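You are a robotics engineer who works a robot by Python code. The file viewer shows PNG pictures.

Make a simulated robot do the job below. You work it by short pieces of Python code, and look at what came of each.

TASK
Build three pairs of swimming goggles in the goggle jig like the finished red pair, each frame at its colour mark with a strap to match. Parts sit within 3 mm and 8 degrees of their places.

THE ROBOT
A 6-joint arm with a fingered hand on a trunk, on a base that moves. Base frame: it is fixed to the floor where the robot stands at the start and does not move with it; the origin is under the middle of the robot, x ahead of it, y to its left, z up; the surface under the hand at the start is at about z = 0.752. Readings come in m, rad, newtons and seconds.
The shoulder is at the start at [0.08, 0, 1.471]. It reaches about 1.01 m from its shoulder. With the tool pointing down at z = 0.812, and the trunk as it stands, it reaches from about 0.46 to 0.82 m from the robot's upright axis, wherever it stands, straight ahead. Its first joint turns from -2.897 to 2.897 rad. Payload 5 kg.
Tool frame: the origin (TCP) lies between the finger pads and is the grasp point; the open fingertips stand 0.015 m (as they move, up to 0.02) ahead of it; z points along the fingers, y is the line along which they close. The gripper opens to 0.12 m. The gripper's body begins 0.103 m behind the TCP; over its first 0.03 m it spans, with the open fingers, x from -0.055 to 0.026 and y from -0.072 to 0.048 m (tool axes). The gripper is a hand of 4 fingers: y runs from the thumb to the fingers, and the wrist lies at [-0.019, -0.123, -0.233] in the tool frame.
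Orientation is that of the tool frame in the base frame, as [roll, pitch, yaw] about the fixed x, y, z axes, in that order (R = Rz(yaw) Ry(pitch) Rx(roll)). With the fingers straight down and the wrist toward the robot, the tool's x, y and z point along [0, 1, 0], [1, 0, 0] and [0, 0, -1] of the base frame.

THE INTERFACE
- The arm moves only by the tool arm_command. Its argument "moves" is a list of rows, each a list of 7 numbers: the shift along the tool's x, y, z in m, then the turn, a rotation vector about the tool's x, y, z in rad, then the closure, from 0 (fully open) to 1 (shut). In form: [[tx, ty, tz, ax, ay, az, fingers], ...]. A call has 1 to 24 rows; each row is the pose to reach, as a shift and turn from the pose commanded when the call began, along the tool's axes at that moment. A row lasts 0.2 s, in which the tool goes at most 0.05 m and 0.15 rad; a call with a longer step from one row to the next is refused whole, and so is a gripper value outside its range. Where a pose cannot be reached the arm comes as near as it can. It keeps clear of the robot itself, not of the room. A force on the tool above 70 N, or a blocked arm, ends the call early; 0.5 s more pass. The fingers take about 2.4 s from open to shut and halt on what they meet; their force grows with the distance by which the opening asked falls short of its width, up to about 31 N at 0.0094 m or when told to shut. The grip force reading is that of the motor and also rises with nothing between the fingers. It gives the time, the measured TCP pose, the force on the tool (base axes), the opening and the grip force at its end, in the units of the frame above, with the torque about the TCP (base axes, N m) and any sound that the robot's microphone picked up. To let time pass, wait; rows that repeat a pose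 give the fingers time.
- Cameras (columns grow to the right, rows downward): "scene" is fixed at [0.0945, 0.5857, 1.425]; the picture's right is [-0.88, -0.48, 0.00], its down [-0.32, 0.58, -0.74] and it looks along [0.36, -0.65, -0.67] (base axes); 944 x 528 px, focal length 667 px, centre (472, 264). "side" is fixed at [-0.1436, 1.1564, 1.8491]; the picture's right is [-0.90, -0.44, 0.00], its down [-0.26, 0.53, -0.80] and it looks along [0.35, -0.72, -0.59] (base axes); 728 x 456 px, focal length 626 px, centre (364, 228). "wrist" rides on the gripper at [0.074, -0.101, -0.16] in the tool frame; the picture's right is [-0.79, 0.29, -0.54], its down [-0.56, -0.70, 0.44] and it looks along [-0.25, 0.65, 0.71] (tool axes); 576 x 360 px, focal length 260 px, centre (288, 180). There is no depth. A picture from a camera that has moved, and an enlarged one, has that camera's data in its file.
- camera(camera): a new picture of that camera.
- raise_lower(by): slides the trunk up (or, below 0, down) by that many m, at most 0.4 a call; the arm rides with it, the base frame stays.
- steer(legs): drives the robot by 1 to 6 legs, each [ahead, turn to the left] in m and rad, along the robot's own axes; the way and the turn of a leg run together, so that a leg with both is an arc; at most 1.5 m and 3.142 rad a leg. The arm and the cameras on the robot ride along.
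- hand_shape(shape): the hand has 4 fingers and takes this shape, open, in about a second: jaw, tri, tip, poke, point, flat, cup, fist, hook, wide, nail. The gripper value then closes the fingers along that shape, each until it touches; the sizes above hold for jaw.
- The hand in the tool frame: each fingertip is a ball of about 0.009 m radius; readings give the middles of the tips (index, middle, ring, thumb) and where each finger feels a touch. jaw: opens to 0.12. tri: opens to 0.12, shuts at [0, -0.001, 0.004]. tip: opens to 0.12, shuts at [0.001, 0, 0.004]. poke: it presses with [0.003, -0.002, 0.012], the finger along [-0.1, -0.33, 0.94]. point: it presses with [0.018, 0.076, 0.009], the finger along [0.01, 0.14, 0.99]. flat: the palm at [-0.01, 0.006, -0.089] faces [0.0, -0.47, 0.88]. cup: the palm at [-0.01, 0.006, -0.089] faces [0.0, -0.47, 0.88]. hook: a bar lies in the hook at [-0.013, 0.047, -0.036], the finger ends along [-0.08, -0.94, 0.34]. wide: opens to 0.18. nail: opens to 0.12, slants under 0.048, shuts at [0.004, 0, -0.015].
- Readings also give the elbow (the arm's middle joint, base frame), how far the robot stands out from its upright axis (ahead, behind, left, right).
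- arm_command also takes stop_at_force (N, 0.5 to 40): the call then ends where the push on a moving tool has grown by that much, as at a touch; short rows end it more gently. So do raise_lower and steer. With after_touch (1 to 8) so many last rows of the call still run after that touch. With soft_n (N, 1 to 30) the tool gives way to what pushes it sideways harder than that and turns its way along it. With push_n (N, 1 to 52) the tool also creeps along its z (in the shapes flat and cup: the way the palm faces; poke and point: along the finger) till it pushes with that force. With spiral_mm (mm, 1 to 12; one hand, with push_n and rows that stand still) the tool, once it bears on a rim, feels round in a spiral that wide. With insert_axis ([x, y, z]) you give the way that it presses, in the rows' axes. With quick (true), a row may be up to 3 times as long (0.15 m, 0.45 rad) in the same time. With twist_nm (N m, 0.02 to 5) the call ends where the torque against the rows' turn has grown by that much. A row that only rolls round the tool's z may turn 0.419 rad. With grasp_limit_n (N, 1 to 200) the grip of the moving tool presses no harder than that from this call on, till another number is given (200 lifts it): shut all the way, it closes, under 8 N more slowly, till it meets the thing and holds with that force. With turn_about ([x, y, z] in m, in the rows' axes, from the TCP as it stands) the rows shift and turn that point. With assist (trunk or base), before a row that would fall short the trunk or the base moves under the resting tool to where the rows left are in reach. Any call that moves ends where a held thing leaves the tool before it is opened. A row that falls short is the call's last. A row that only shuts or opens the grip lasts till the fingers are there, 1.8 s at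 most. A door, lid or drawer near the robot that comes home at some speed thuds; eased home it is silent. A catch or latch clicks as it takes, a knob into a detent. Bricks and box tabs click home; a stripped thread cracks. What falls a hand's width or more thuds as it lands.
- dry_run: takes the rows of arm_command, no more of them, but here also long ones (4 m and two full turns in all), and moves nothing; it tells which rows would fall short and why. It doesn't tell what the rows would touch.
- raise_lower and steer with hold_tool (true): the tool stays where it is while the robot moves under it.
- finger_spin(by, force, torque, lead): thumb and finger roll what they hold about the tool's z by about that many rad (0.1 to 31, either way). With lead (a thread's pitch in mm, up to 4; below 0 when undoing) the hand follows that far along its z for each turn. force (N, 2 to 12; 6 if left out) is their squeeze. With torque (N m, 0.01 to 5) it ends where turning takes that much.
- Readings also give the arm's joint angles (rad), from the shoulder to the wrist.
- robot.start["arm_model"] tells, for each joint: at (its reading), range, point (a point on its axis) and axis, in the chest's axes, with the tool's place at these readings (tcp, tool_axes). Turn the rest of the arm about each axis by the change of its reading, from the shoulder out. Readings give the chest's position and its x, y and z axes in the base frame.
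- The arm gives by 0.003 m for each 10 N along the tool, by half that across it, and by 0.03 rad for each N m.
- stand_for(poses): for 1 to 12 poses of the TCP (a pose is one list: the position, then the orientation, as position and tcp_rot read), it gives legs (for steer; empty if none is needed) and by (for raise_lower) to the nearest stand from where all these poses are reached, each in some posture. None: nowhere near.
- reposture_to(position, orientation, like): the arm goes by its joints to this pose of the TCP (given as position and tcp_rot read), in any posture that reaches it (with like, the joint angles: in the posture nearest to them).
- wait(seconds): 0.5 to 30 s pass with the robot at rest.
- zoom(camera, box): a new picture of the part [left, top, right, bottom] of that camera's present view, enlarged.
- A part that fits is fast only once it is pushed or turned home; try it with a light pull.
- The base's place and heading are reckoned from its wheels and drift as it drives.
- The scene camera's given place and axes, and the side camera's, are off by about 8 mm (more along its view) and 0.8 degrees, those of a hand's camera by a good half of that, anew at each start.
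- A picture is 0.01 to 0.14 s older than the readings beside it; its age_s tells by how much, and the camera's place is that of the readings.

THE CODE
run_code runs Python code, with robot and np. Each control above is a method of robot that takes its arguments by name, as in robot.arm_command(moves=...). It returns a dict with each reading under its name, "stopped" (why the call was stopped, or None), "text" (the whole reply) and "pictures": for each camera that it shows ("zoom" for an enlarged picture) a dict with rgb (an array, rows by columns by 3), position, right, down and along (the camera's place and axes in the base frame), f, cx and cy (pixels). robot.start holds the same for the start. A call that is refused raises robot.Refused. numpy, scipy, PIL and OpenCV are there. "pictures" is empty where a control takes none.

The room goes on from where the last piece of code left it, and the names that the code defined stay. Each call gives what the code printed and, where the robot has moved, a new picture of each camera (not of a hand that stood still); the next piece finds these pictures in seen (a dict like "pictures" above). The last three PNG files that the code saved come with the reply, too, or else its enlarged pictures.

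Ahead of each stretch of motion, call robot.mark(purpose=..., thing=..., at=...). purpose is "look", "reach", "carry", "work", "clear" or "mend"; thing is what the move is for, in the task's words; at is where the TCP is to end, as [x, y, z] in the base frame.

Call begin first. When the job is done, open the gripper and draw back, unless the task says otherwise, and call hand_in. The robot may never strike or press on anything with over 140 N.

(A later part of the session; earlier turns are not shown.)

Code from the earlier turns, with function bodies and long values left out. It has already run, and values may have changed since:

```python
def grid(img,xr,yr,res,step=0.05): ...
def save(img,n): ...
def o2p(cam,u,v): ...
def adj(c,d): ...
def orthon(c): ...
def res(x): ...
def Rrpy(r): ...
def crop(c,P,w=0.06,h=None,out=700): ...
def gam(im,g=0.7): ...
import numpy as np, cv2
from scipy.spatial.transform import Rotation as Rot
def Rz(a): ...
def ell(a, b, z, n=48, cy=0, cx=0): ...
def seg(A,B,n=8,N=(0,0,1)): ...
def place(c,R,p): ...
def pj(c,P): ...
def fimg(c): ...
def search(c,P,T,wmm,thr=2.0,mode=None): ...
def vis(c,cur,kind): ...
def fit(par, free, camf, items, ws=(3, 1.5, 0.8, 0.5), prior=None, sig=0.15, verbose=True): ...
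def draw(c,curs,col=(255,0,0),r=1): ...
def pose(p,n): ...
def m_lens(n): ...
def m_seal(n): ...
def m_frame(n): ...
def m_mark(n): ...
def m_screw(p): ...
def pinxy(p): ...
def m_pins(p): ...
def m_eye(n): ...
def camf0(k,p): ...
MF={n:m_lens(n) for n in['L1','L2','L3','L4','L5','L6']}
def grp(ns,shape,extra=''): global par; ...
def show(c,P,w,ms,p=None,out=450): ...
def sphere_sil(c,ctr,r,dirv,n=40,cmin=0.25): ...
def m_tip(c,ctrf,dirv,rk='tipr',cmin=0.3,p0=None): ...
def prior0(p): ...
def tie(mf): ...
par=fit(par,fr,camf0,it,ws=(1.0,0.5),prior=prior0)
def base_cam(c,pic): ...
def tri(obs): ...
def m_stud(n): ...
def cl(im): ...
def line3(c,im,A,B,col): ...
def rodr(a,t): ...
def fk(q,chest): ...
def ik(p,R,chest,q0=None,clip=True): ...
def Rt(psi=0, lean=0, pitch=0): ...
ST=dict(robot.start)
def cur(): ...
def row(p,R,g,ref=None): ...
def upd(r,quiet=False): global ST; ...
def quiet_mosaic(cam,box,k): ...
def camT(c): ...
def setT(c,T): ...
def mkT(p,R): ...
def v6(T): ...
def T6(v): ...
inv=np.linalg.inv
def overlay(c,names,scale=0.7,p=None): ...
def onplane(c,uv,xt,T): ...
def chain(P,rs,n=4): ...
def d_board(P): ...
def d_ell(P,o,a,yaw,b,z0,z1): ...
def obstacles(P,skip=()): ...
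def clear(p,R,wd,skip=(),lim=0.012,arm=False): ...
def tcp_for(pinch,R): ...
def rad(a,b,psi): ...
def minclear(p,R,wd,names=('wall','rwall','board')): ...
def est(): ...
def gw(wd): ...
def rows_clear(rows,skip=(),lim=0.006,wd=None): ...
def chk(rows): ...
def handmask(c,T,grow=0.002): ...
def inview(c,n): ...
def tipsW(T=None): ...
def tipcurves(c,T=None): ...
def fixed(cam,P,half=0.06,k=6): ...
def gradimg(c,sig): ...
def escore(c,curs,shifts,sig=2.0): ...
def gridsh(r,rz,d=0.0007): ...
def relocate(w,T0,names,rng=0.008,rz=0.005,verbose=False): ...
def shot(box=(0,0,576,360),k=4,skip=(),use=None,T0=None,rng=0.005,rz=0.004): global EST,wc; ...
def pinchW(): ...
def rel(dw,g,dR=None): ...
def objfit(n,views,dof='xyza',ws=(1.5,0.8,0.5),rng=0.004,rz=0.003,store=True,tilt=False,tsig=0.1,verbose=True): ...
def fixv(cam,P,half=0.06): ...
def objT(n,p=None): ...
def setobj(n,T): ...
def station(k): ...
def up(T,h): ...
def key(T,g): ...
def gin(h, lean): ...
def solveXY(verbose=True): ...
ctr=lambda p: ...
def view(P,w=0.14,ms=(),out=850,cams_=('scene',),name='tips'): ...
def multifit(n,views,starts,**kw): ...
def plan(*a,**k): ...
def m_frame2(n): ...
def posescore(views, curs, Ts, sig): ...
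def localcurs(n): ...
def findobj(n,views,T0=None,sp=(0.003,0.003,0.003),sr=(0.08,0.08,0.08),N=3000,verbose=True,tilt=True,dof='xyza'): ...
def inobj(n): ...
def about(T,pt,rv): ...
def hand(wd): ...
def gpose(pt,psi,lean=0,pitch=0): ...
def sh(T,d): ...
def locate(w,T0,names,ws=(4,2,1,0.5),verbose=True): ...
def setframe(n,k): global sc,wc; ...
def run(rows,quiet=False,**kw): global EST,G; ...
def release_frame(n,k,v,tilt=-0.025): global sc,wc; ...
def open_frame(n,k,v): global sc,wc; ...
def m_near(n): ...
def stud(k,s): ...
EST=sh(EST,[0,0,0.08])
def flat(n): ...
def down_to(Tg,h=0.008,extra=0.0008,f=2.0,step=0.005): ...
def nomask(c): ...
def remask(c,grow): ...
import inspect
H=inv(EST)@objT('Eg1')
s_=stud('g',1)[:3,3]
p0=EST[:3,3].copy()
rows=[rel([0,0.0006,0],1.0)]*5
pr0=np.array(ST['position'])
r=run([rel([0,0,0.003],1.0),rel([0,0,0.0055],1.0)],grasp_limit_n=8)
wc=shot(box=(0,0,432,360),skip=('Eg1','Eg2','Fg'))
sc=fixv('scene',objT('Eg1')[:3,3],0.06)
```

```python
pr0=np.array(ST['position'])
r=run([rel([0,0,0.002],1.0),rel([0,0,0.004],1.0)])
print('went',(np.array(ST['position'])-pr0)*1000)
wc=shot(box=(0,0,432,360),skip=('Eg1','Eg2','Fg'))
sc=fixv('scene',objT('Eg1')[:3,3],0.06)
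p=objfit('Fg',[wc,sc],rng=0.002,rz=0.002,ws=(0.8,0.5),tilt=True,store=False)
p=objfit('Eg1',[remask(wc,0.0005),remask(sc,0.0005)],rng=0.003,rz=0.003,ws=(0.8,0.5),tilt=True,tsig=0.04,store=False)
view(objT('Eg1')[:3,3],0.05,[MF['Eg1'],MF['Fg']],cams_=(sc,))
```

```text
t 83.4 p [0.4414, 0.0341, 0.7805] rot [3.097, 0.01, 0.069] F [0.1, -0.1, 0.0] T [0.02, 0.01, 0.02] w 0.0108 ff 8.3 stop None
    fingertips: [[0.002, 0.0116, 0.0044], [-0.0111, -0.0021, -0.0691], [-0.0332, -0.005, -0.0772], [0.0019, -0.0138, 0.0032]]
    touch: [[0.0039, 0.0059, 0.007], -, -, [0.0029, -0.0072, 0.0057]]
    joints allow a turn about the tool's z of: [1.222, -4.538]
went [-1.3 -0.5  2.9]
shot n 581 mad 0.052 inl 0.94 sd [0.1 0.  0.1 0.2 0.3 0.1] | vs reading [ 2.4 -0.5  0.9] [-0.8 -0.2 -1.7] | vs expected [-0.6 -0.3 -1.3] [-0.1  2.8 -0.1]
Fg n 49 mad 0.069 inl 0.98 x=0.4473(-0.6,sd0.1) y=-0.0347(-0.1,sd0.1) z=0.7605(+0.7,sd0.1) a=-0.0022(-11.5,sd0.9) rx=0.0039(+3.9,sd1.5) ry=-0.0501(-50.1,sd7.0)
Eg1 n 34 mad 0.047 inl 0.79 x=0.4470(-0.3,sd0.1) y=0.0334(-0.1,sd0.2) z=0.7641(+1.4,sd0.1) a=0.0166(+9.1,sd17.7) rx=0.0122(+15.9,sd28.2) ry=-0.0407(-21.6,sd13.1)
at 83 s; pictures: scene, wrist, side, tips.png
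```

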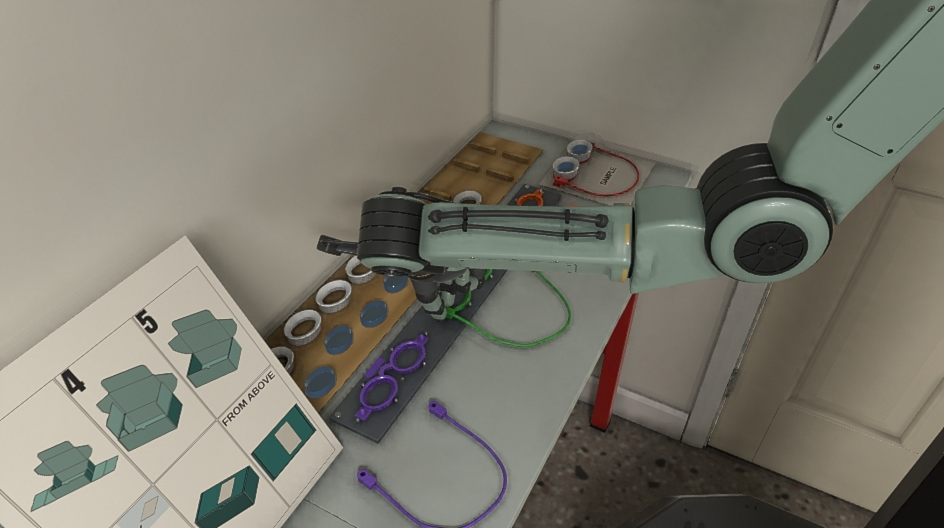

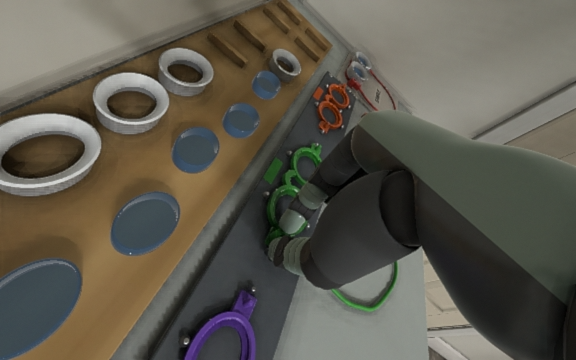

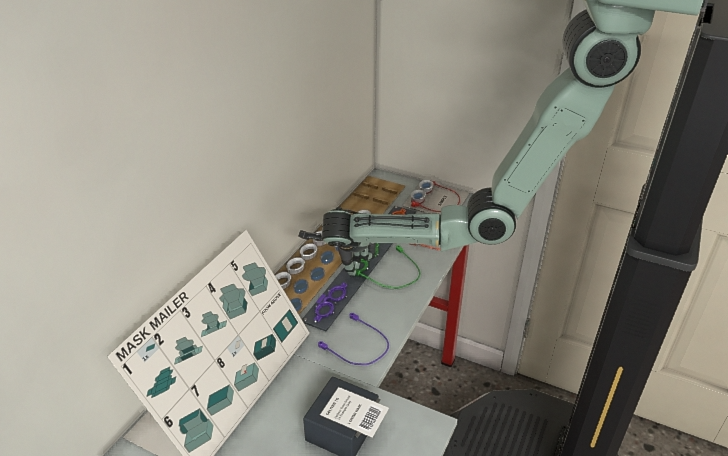

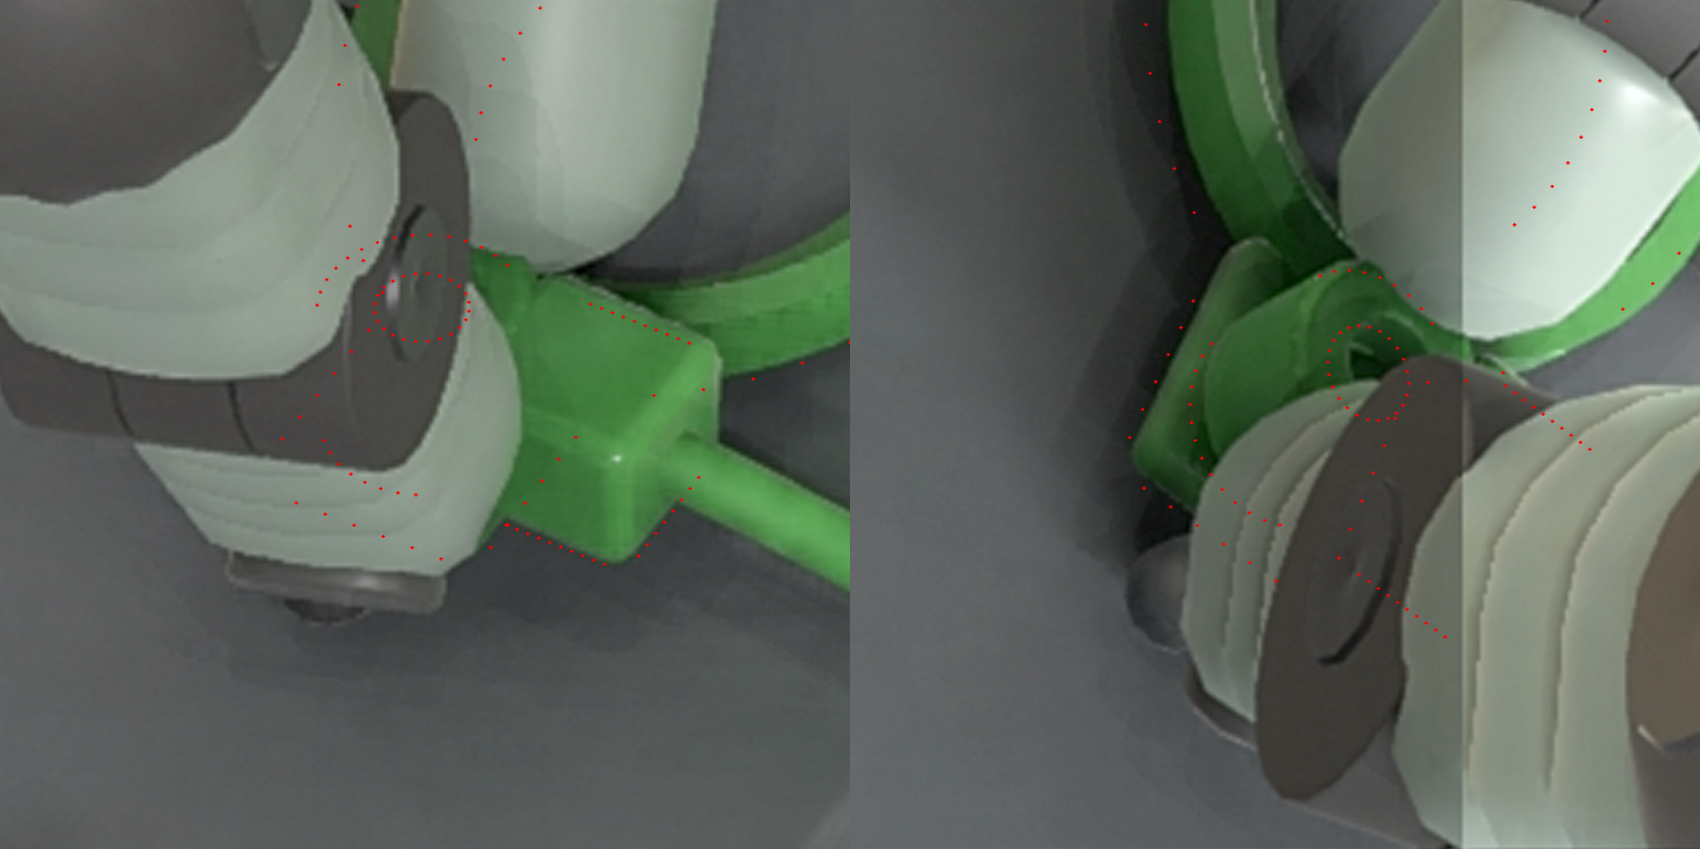

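```python
P=objT('Eg2')[:3,3]
sd_=fixv('side',P,0.06)
print(objT('Eg2')[:3,3],par['Eg2a'])
ims=[show(c,P,0.09,[MF['Eg2']],out=600)[:599] for c in (sd_,wc,fixed('scene',P,0.06))]
save(np.hstack(ims),'e2')
```

```text
[ 0.38458512 -0.12352056  0.7508    ] 0.020731967143460116
at 83 s; pictures: e2.png
```

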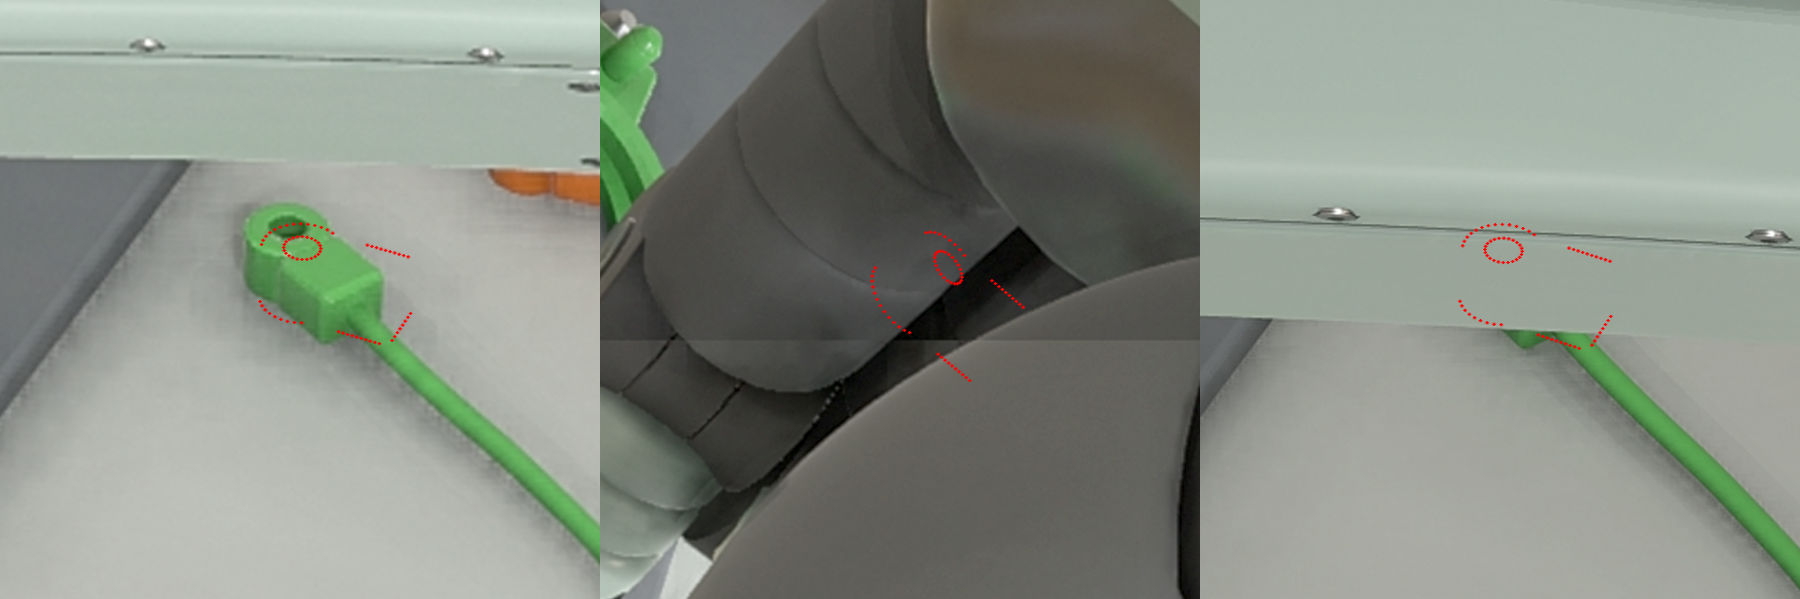

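```python
def findflat(n,views,sp=0.008,sa=0.3,T0=None):
    T0=objT(n) if T0 is None else T0; z=T0[2,3]
    p=findobj(n,views,T0,sp=(sp,sp,1e-6),sr=(1e-6,1e-6,sa),tilt=False,dof='xya')
    par[n+'z']=z; flat(n); return p
flat('Eg2')
findflat('Eg2',[sd_])
ims=[show(c,P,0.09,[MF['Eg2']],out=600)[:599] for c in (sd_,fixed('scene',P,0.06))]
save(np.hstack(ims),'e2')
print(inv(H)[:3,3], v6(inv(H)), v6(gpose([-0.0005,0,0.0108],-88)))
```

```text
Eg2 n 61 mad 0.081 inl 1.00 pos [ 0.3885 -0.127   0.7508] yaw -0.510 tilt -0.000 0.000 | moved [ 3.9 -3.5  0. ] sd [0.  0.1 6.4]
[-2.45704301e-03 -7.24515980e-05  1.67904423e-02] [-2.45704301e-03 -7.24515980e-05  1.67904423e-02  3.09906011e+00
  1.00488078e-01 -1.38684474e-02] [-9.99695414e-04 -1.74497484e-05  1.48000000e-02  3.14111417e+00
  5.48283519e-02  0.00000000e+00]
at 83 s; pictures: e2.png
```

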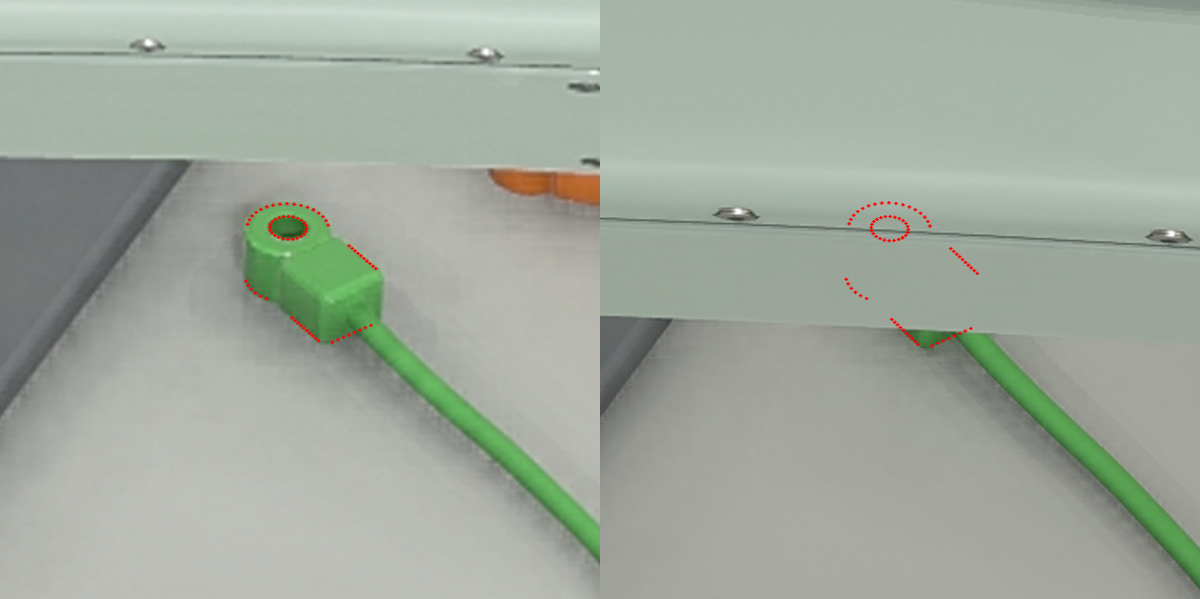

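```python
Tg=objT('Eg2')@gpose([-0.0005,0,0.0108],-88)
Tg=about(Tg,objT('Eg2')[:3,3]+[0,0,0.011],objT('Eg2')[:3,:3]@[-0.025,0,0])
print(clear(Tg[:3,3],Tg[:3,:3],0.02,skip=('Eg2',)))
print(chk([row(*key(up(Tg,0.018),gw(0.02)),est())]), chk([row(*key(Tg,gw(0.02)),est())]))
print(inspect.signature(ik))
print([ (j['range']) for j in robot.start['arm_model']['joints']] if 'joints' in robot.start['arm_model'] else robot.start['arm_model'])
# jig front edge
c=crop(sd_,P,0.09,out=900); c['rgb']=gam(c['rgb'])
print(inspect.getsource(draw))
```

```text
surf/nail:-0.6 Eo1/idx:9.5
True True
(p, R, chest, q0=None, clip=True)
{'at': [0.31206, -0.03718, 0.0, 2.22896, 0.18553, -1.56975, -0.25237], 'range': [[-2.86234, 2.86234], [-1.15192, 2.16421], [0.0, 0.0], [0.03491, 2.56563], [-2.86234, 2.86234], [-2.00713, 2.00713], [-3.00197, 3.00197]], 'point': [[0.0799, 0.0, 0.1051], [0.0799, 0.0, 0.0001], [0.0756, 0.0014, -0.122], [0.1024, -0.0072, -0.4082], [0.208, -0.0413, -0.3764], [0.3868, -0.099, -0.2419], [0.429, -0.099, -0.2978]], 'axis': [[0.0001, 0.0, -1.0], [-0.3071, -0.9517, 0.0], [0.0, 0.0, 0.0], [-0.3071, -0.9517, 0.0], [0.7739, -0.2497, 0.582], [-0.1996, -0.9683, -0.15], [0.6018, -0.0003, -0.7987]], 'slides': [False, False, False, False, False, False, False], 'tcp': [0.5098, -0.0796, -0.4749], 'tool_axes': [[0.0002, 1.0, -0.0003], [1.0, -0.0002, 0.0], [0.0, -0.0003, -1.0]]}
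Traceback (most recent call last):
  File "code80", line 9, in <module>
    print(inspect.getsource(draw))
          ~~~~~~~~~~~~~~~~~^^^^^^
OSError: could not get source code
at 83 s; pictures: scene, wrist, side
```

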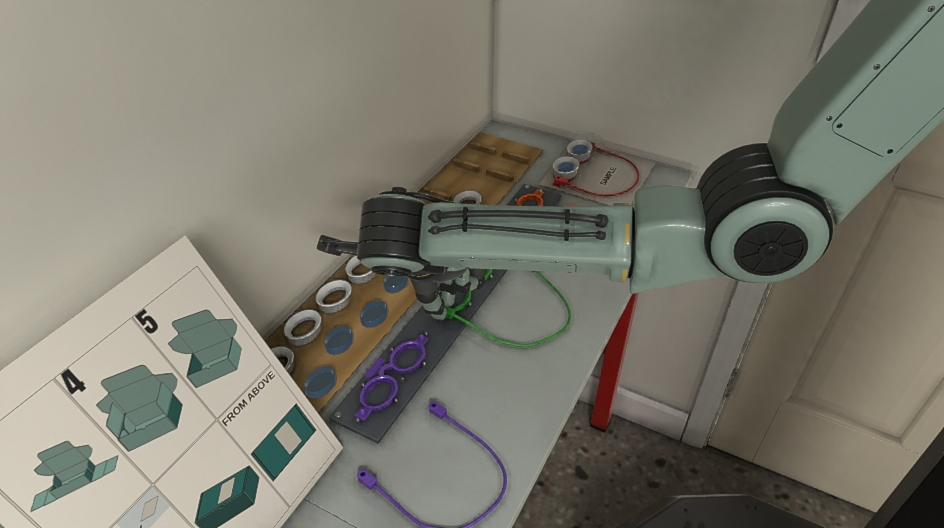

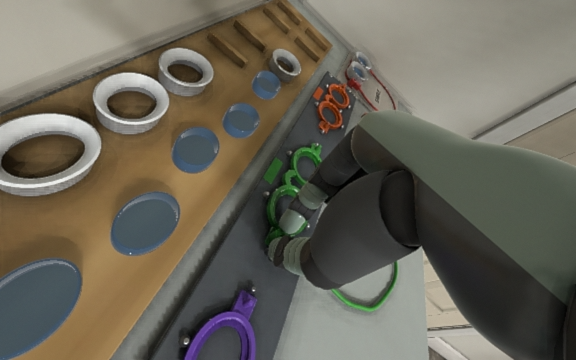

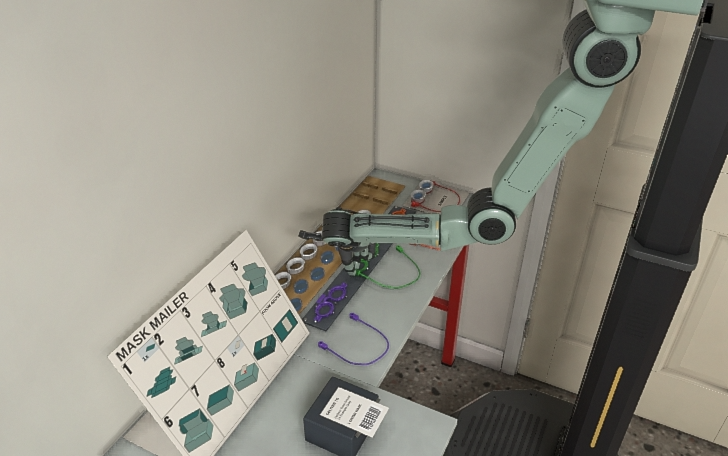

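```python
def bp(c,u,v,z):
    d=np.array(c['along'])+np.array(c['right'])*(u-c['cx'])/c['f']+np.array(c['down'])*(v-c['cy'])/c['f']
    p=np.array(c['position']); return p+d*(z-p[2])/d[2]
c=crop(sd_,P,0.09,out=600)
print(bp(c,190,163,0.7508),bp(c,0,420,0.7508),bp(c,172,163,0.7593),bp(c,0,390,0.7593))
for k,S in hand(0.02).items():
    if k in('nail','th','idx','thumb'):
        Pw=S[:,:3]@Tg[:3,:3].T+Tg[:3,3]; print(k,np.round(np.c_[Pw,S[:,3]],4))
print(hand(0.02).keys())
```

```text
[ 0.41327493 -0.14659839  0.7508    ] [ 0.41253103 -0.07740073  0.7508    ] [ 0.41135467 -0.13527953  0.7593    ] [ 0.41119036 -0.07418616  0.7593    ]
idx [[ 0.3789 -0.1435  0.7614  0.0088]
 [ 0.3781 -0.1455  0.766   0.0095]
 [ 0.3774 -0.1475  0.7707  0.0102]
 [ 0.3766 -0.1496  0.7753  0.0108]
 [ 0.3759 -0.1516  0.78    0.0115]
 [ 0.375  -0.1559  0.7867  0.0116]
 [ 0.3742 -0.1603  0.7934  0.0118]
 [ 0.3734 -0.1646  0.8002  0.0119]
 [ 0.3726 -0.169   0.8069  0.012 ]
 [ 0.3749 -0.1672  0.8183  0.0122]
 [ 0.3773 -0.1653  0.8297  0.0125]
 [ 0.3796 -0.1635  0.8411  0.0128]
 [ 0.382  -0.1616  0.8525  0.013 ]
 [ 0.3775 -0.1462  0.7612  0.008 ]]
nail [[ 0.3734 -0.1443  0.7515  0.0008]
 [ 0.3774 -0.1464  0.7515  0.0008]
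 [ 0.3814 -0.1484  0.7514  0.0008]
 [ 0.3928 -0.1037  0.751   0.0008]
 [ 0.398  -0.1063  0.751   0.0008]
 [ 0.4031 -0.109   0.751   0.0008]]
dict_keys(['idx', 'thb', 'nail', 'mid', 'rng', 'palm', 'cam', 'wrist'])
at 83 s; pictures: none, as the robot has not moved
```

```python
def eyeT(n,psi=-88,z=0.0108):
    To=objT(n); T=To@gpose([-0.0005,0,z],psi)
    return about(T,To[:3,3]+[0,0,0.011],-0.025*T[:3,0]*1.0)
Tg=eyeT('Eg2'); print(v6(Tg), clear(Tg[:3,3],Tg[:3,:3],0.02,skip=('Eg2',)))
setobj('Eg1',stud('g',1))
g=gw(0.02)
robot.mark(purpose='clear',thing='green strap',at=[float(v) for v in EST[:3,3]+[0,0,0.02]])
r=run([rel([0,0,-0.001],1.0),rel([0,0,-0.001],g)])
Th=up(Tg,0.018)
mid=sh(Th,[0.012,0.03,0.018])
rows=plan([key(sh(EST,[0,0,0.016]),g),key(sh(EST,[-0.008,-0.025,0.027]),g),key(mid,g),key(Th,g)],step=0.035,rnd=0.008)
print(len(rows),chk(rows)); rows_clear(rows,skip=())
```

```text
[ 0.38763217 -0.12648176  0.76559838  3.0298032  -0.73330209 -0.00916675] surf/nail:-0.6 Eo1/idx:9.5
t 85.1 p [0.4429, 0.033, 0.78] rot [3.097, 0.01, 0.069] F [-0.9, -0.5, 0.2] T [0.0, 0.01, 0.03] w 0.0212 ff 0.0 stop None
    fingertips: [[0.0024, 0.019, 0.0043], [-0.011, -0.0051, -0.0592], [-0.0336, -0.007, -0.0683], [0.0011, -0.0202, 0.0037]]
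    joints allow a turn about the tool's z of: [1.222, -4.538]
9 True
at 85 s; pictures: scene, wrist, side
```

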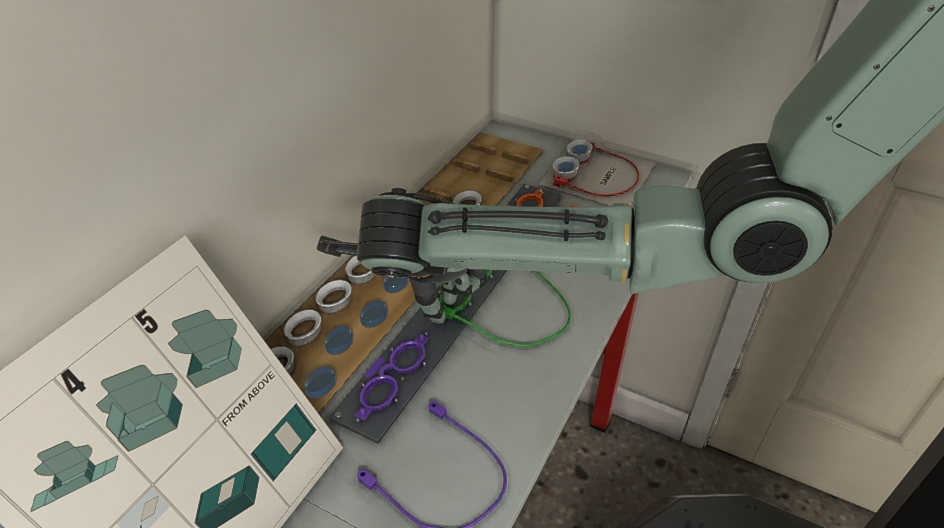

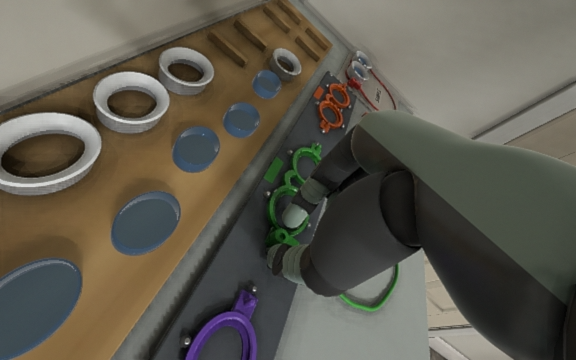

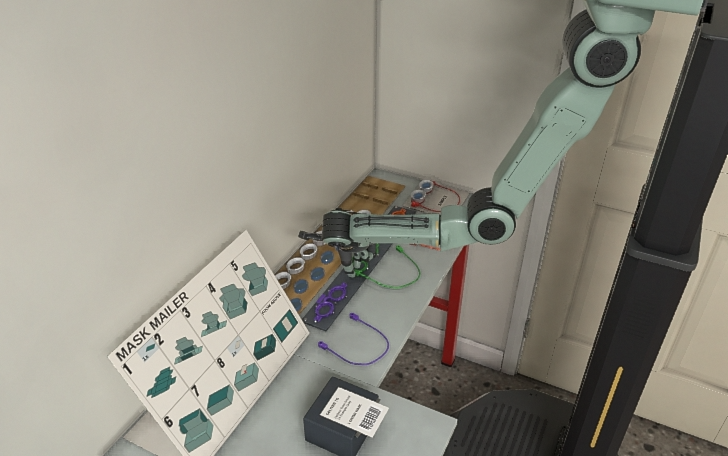

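```python
robot.mark(purpose='reach',thing='green strap',at=[float(v) for v in Tg[:3,3]])
r=run(rows)
wc=shot(box=(0,0,432,360),skip=('Eg1','Eg2','Fg'))
P=objT('Eg2')[:3,3]
sc=fixv('scene',P,0.06); sd_=fixv('side',P,0.06)
findflat('Eg2',[wc,sc,sd_],sp=0.002,sa=0.08)
view(P,0.07,[MF['Eg2']]+tipcurves(wc),cams_=(sc,))
Tg=eyeT('Eg2'); print(np.round((Tg[:3,3]-EST[:3,3])*1000,1), Rot.from_matrix(Tg[:3,:3]@EST[:3,:3].T).as_rotvec())
```

```text
t 87.4 p [0.3871, -0.126, 0.7804] rot [3.119, 0.004, -0.47] F [-0.2, -0.7, -0.1] T [-0.01, 0.05, 0.0] w 0.0223 ff 0.1 stop None
    fingertips: [[0.0024, 0.019, 0.0043], [-0.011, -0.004, -0.056], [-0.033, -0.0079, -0.0661], [0.0011, -0.0202, 0.0037]]
    joints allow a turn about the tool's z of: [0.698, -4.712]
shot n 337 mad 0.049 inl 0.96 sd [0.1 0.1 0.1 0.5 0.5 0.2] | vs reading [ 2.7 -0.3  1.9] [ 0.9 -1.9 -0.9] | vs expected [ 2.1  0.2 -1.3] [4.8 0.6 4. ]
Eg2 n 157 mad 0.078 inl 0.97 pos [ 0.3884 -0.127   0.7508] yaw -0.508 tilt 0.000 0.000 | moved [-0.1  0.1  0. ] sd [0.  0.  3.8]
[ -2.2  -0.1 -16.7] [-0.00483872 -0.00055611 -0.00191217]
at 87 s; pictures: scene, wrist, side, tips.png
```

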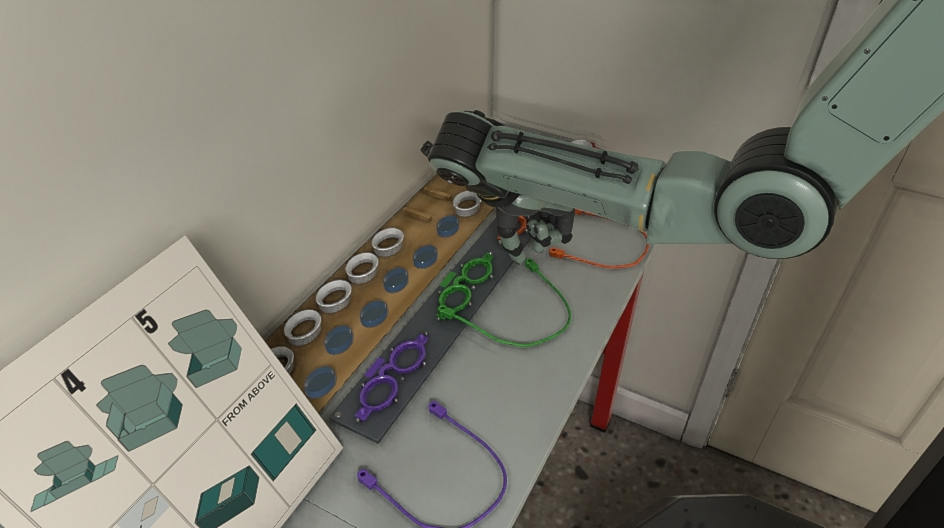

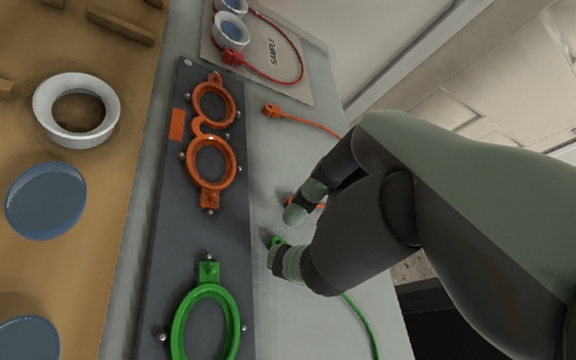

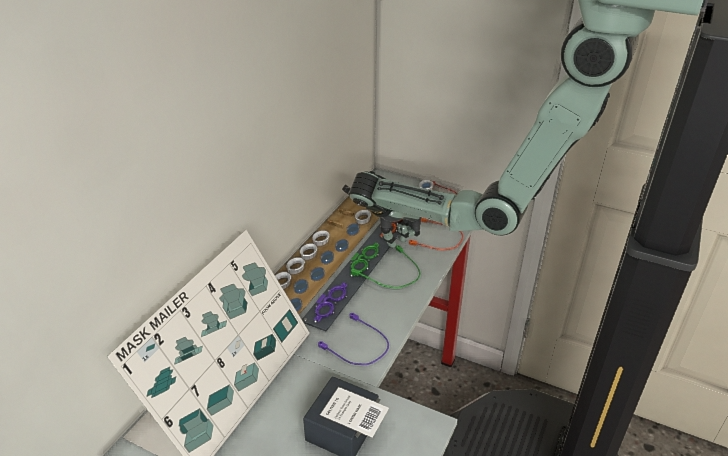

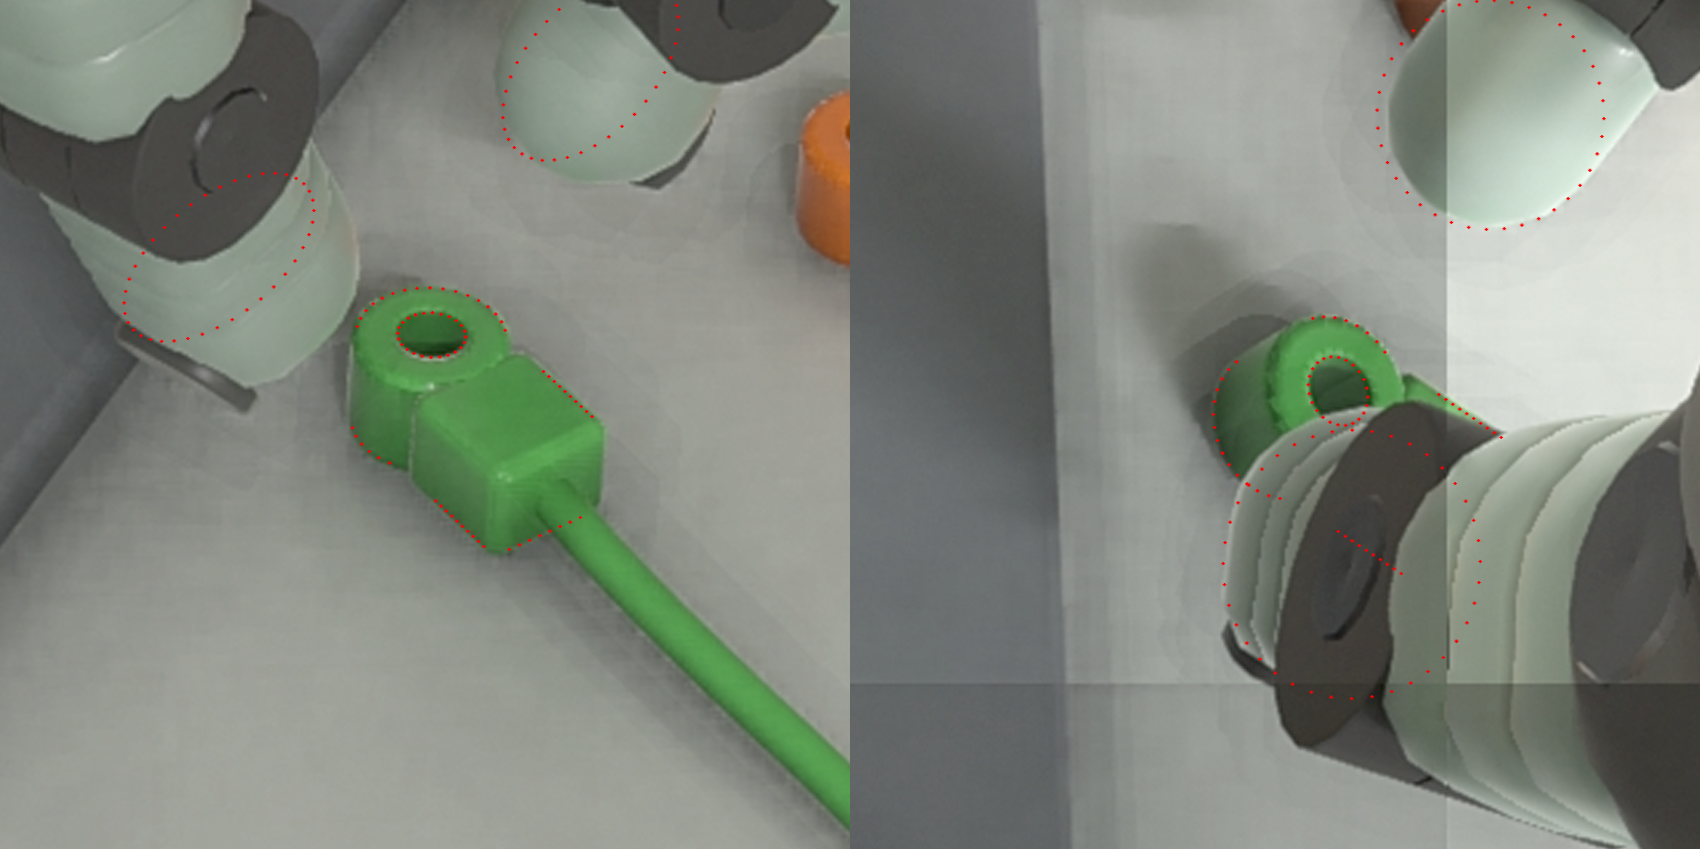

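```python
scf=fixv('scene',objT('Fg')[:3,3],0.09)
flat('Fg'); objfit('Fg',[wc,scf],rng=0.001,rz=0.001,ws=(0.8,0.5))
objfit('Eg1',[scf,fixv('side',objT('Eg1')[:3,3],0.05)],rng=0.001,rz=0.001,ws=(0.8,0.5),dof='xya'); print(objT('Eg1')[:3,3]-stud('g',1)[:3,3])
def eye_grab(n,Tg):
    r=down_to(Tg,h=0.008,extra=0.0,f=2.0)
    r=run([rel([0,0,0],gw(0.016)),rel([0,0,0],1.0)],grasp_limit_n=6)
    return r
r=eye_grab('Eg2',Tg)
wc=shot(box=(0,0,432,360),skip=('Eg2',))
sc=fixv('scene',P,0.06)
p=findobj('Eg2',[remask(wc,0.0005),remask(sc,0.0005)],sp=(0.001,0.001,0.0005),sr=(0.02,0.02,0.05))
inobj('Eg2')
view(P,0.06,[MF['Eg2']],cams_=(sc,))
```

```text
Fg n 106 mad 0.078 inl 0.96 x=0.4470(-0.9,sd0.0) y=-0.0344(+0.2,sd0.1) z=0.7598(+0.1,sd0.1) a=0.0000(-9.2,sd0.7)
Eg1 n 79 mad 0.071 inl 0.84 x=0.4472(-0.0,sd0.0) y=0.0331(-0.2,sd0.0) a=0.0031(-6.2,sd7.1)
[ 2.33723619e-04 -4.76671821e-04 -5.16140717e-05]
t 89.2 p [0.3847, -0.1269, 0.7672] rot [3.114, -0.001, -0.477] F [0.3, 0.4, 1.4] T [0.0, -0.02, -0.02] w 0.0221 ff 0.1 stop stopped in row 5: the force on the tool changed by as much as was asked; the commanded pose now lies on the row's line, as far along as the tool got
    fingertips: [[0.0024, 0.019, 0.0043], [-0.011, -0.004, -0.056], [-0.033, -0.0079, -0.0661], [-0.0003, -0.0193, 0.0026]]
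    touch: [-, -, -, [0.0043, -0.0241, 0.0149]]
    joints allow a turn about the tool's z of: [1.047, -4.712]
    stopped in row 5: the force on the tool changed by as much as was asked; the commanded pose now lies on the row's line, as far along as the tool got
t 90.5 p [0.3842, -0.1271, 0.7672] rot [3.113, -0.002, -0.476] F [0.1, -1.0, -0.1] T [0.02, 0.01, 0.0] w 0.0121 ff 5.4 stop None
    mean force: [0.05, -0.02, 0.67]
    fingertips: [[0.0014, 0.0126, 0.0042], [-0.011, -0.004, -0.0615], [-0.0327, -0.0076, -0.0712], [-0.0006, -0.0135, 0.0029]]
    touch: [[-0.0003, 0.0068, 0.0063], -, -, [0.0011, -0.006, 0.0059]]
    joints allow a turn about the tool's z of: [1.047, -4.712]
shot n 337 mad 0.052 inl 0.97 sd [0.1 0.1 0.1 0.4 0.5 0.2] | vs reading [ 2.7 -0.3  0.4] [ 2.3 -1.6 -2.1] | vs expected [-0.4 -0.2 -1.6] [ 0.9 -2.1 -1.1]
Eg2 n 52 mad 0.045 inl 1.00 pos [ 0.3874 -0.1286  0.7509] yaw -0.606 tilt 0.035 -0.017 | moved [-1.  -1.6  0.1] sd [ 0.1  0.2  0.1 11.5 16.5 14.4]
 tips in Eg2 [[1.9, -11.2, 13.3], [-3.4, 14.4, 12.9]] touch [-0.5 -5.8 10.8] touch [-0.7  7.  10.4]
at 90 s; pictures: scene, wrist, side, tips.png
```

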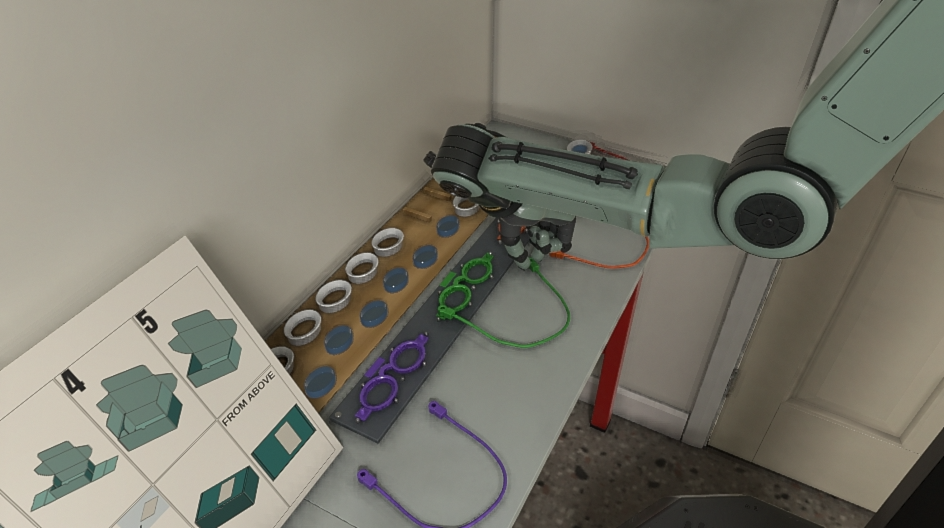

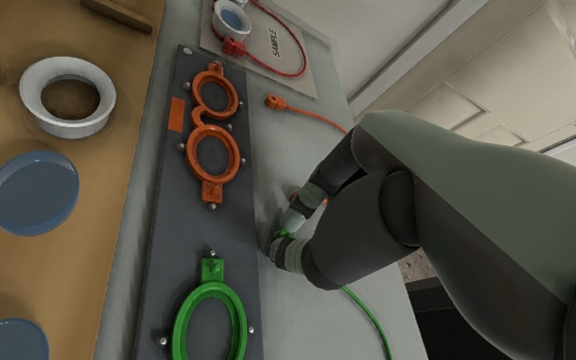

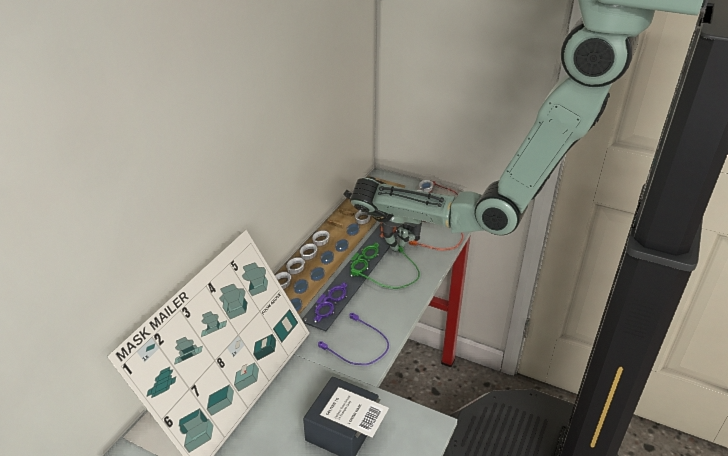

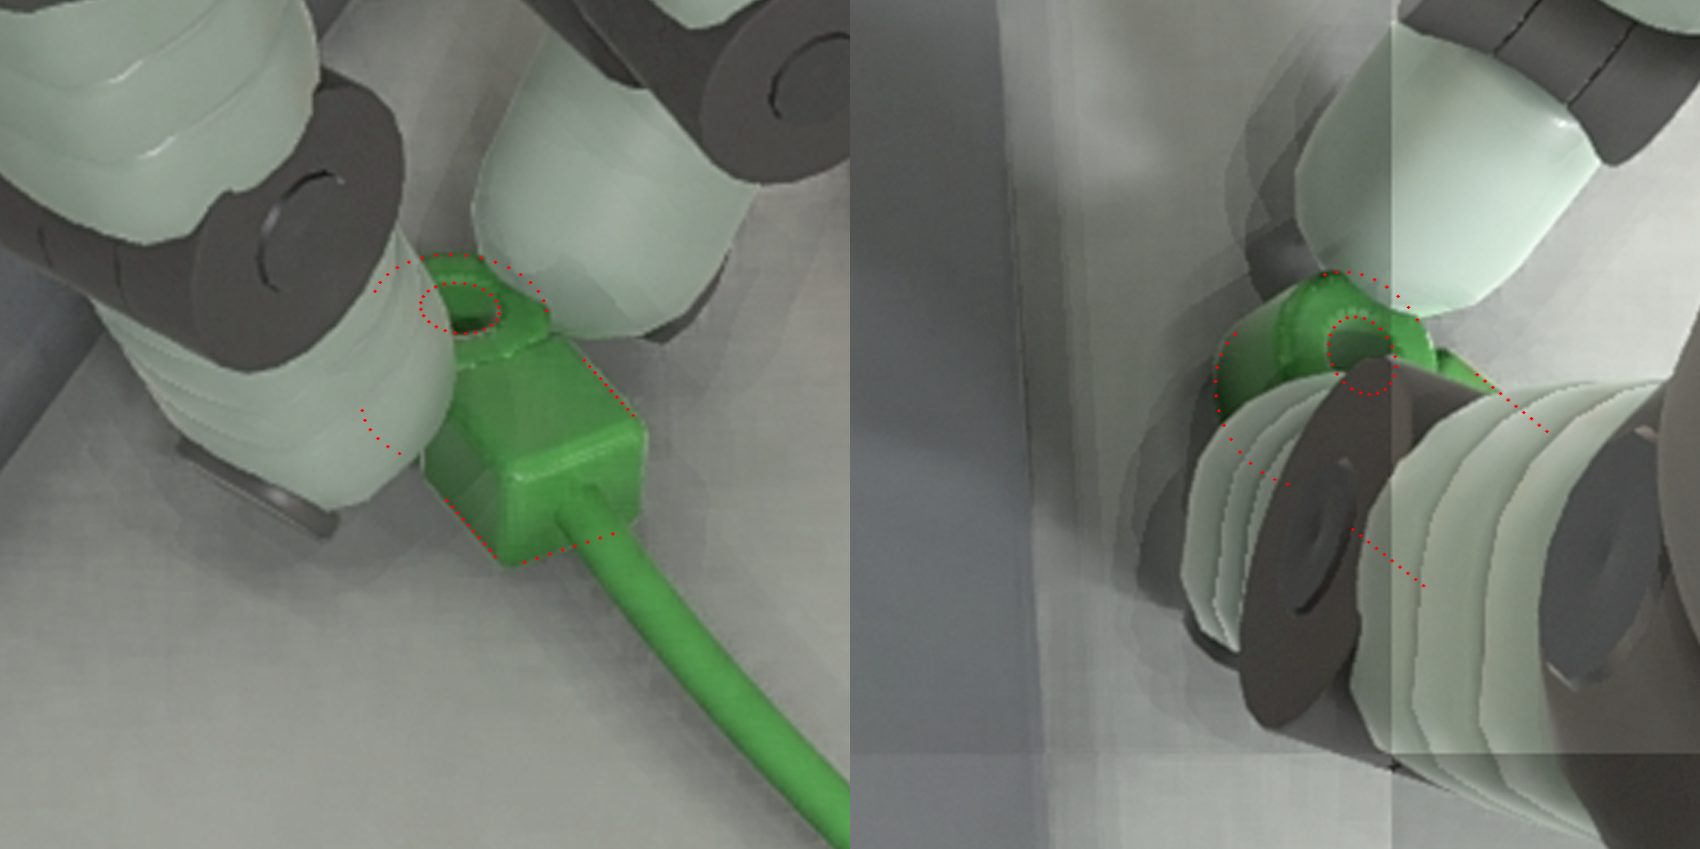

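```python
def eye_carry(n,k,s,name,via=None,skip=()):
    global H,wc,sc
    par[n+'rx']*=0.5; par[n+'ry']*=0.5
    H=inv(EST)@objT(n)
    Tt=stud(k,s); Th=up(Tt,0.0115)@inv(H)
    d=Th[:3,3]-EST[:3,3]; u=d.copy(); u[2]=0; u/=np.linalg.norm(u)
    keys=[key(up(EST,0.012),1.0),key(sh(EST,u*0.008+[0,0,0.025]),1.0),key(sh(Th,-u*0.012+[0,0,0.006]),1.0),key(Th,1.0)]
    if via: keys=via(keys)
    rows=plan(keys,step=0.022,astep=0.11,rnd=0.005)
    ok=chk(rows); print(len(rows),ok); rows_clear(rows[1:],skip=(n,),wd=0.0125,lim=0.003)
    if not ok: return
    robot.mark(purpose='carry',thing=name,at=[float(v) for v in (Tt@inv(H))[:3,3]])
    r=run(rows)
    wc=shot(box=(0,0,432,360),skip=(n,n[:2]+'1',n[:2]+'2','F'+k)+tuple(skip))
    setobj(n,EST@H); P=objT(n)[:3,3]
    sc=fixv('scene',P,0.06)
    return r
def eye_meas(n,k,s,extra=()):
    P=objT(n)[:3,3]
    flat('F'+k); objfit('F'+k,[wc,fixv('scene',objT('F'+k)[:3,3],0.09)],rng=0,ws=(0.8,0.5))
    print('pred',np.round(objT(n)[:3,3],4),'yaw %.3f tilt %.3f %.3f'%(par[n+'a'],par[n+'rx'],par[n+'ry']))
    p=objfit(n,[remask(wc,0.0005),remask(sc,0.0005)]+list(extra),rng=0.0015,rz=0.0015,ws=(0.8,0.5),tilt=True,tsig=0.04,store=True)
    print('eye-stud',np.round((objT(n)[:3,3]-stud(k,s)[:3,3])*1000,1))
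    view(P,0.06,[MF[n],MF['F'+k]],cams_=(sc,))
r=eye_carry('Eg2','g',-1,'green strap')
eye_meas('Eg2','g',-1)
```

```text
9 True
t 93.3 p [0.4429, -0.1005, 0.7893] rot [3.092, 0.0, 0.13] F [-0.3, 0.3, -0.7] T [-0.03, -0.02, 0.01] w 0.0014 ff 0.1 stop stopped in row 9: the held thing left the tool; the commanded pose is now the measured one
    fingertips: [[0.0016, 0.0111, 0.005], [-0.0111, -0.0045, -0.0557], [-0.0328, -0.0077, -0.0656], [0.0, -0.009, 0.0044]]
    joints allow a turn about the tool's z of: [1.571, -4.189]
    stopped in row 9: the held thing left the tool; the commanded pose is now the measured one
shot n 356 mad 0.050 inl 0.97 sd [0.1 0.1 0.1 0.3 0.5 0.1] | vs reading [ 2.1 -0.4  1.1] [-0.9 -1.6 -1.5] | vs expected [-0.7 -0.1  0.7] [-0.9 -1.6 -1.5]
Fg n 105 mad 0.094 inl 0.90 x=0.4470(+0.0,sd0.0) y=-0.0342(+0.2,sd0.1) z=0.7602(+0.4,sd0.1) a=0.0013(+1.3,sd0.8)
pred [ 0.4461 -0.102   0.7737] yaw 0.001 tilt -0.005 0.001
Eg2 n 7 mad 0.017 inl 1.00 x=0.4446(-1.5,sd0.2) y=-0.0993(+2.7,sd0.5) z=0.7732(-0.6,sd0.4) a=0.0019(+1.3,sd40.7) rx=-0.0028(+2.7,sd37.5) ry=0.0085(+8.0,sd34.4)
eye-stud [-2.6  2.9  9.9]
at 93 s; pictures: scene, wrist, side, tips.png
```

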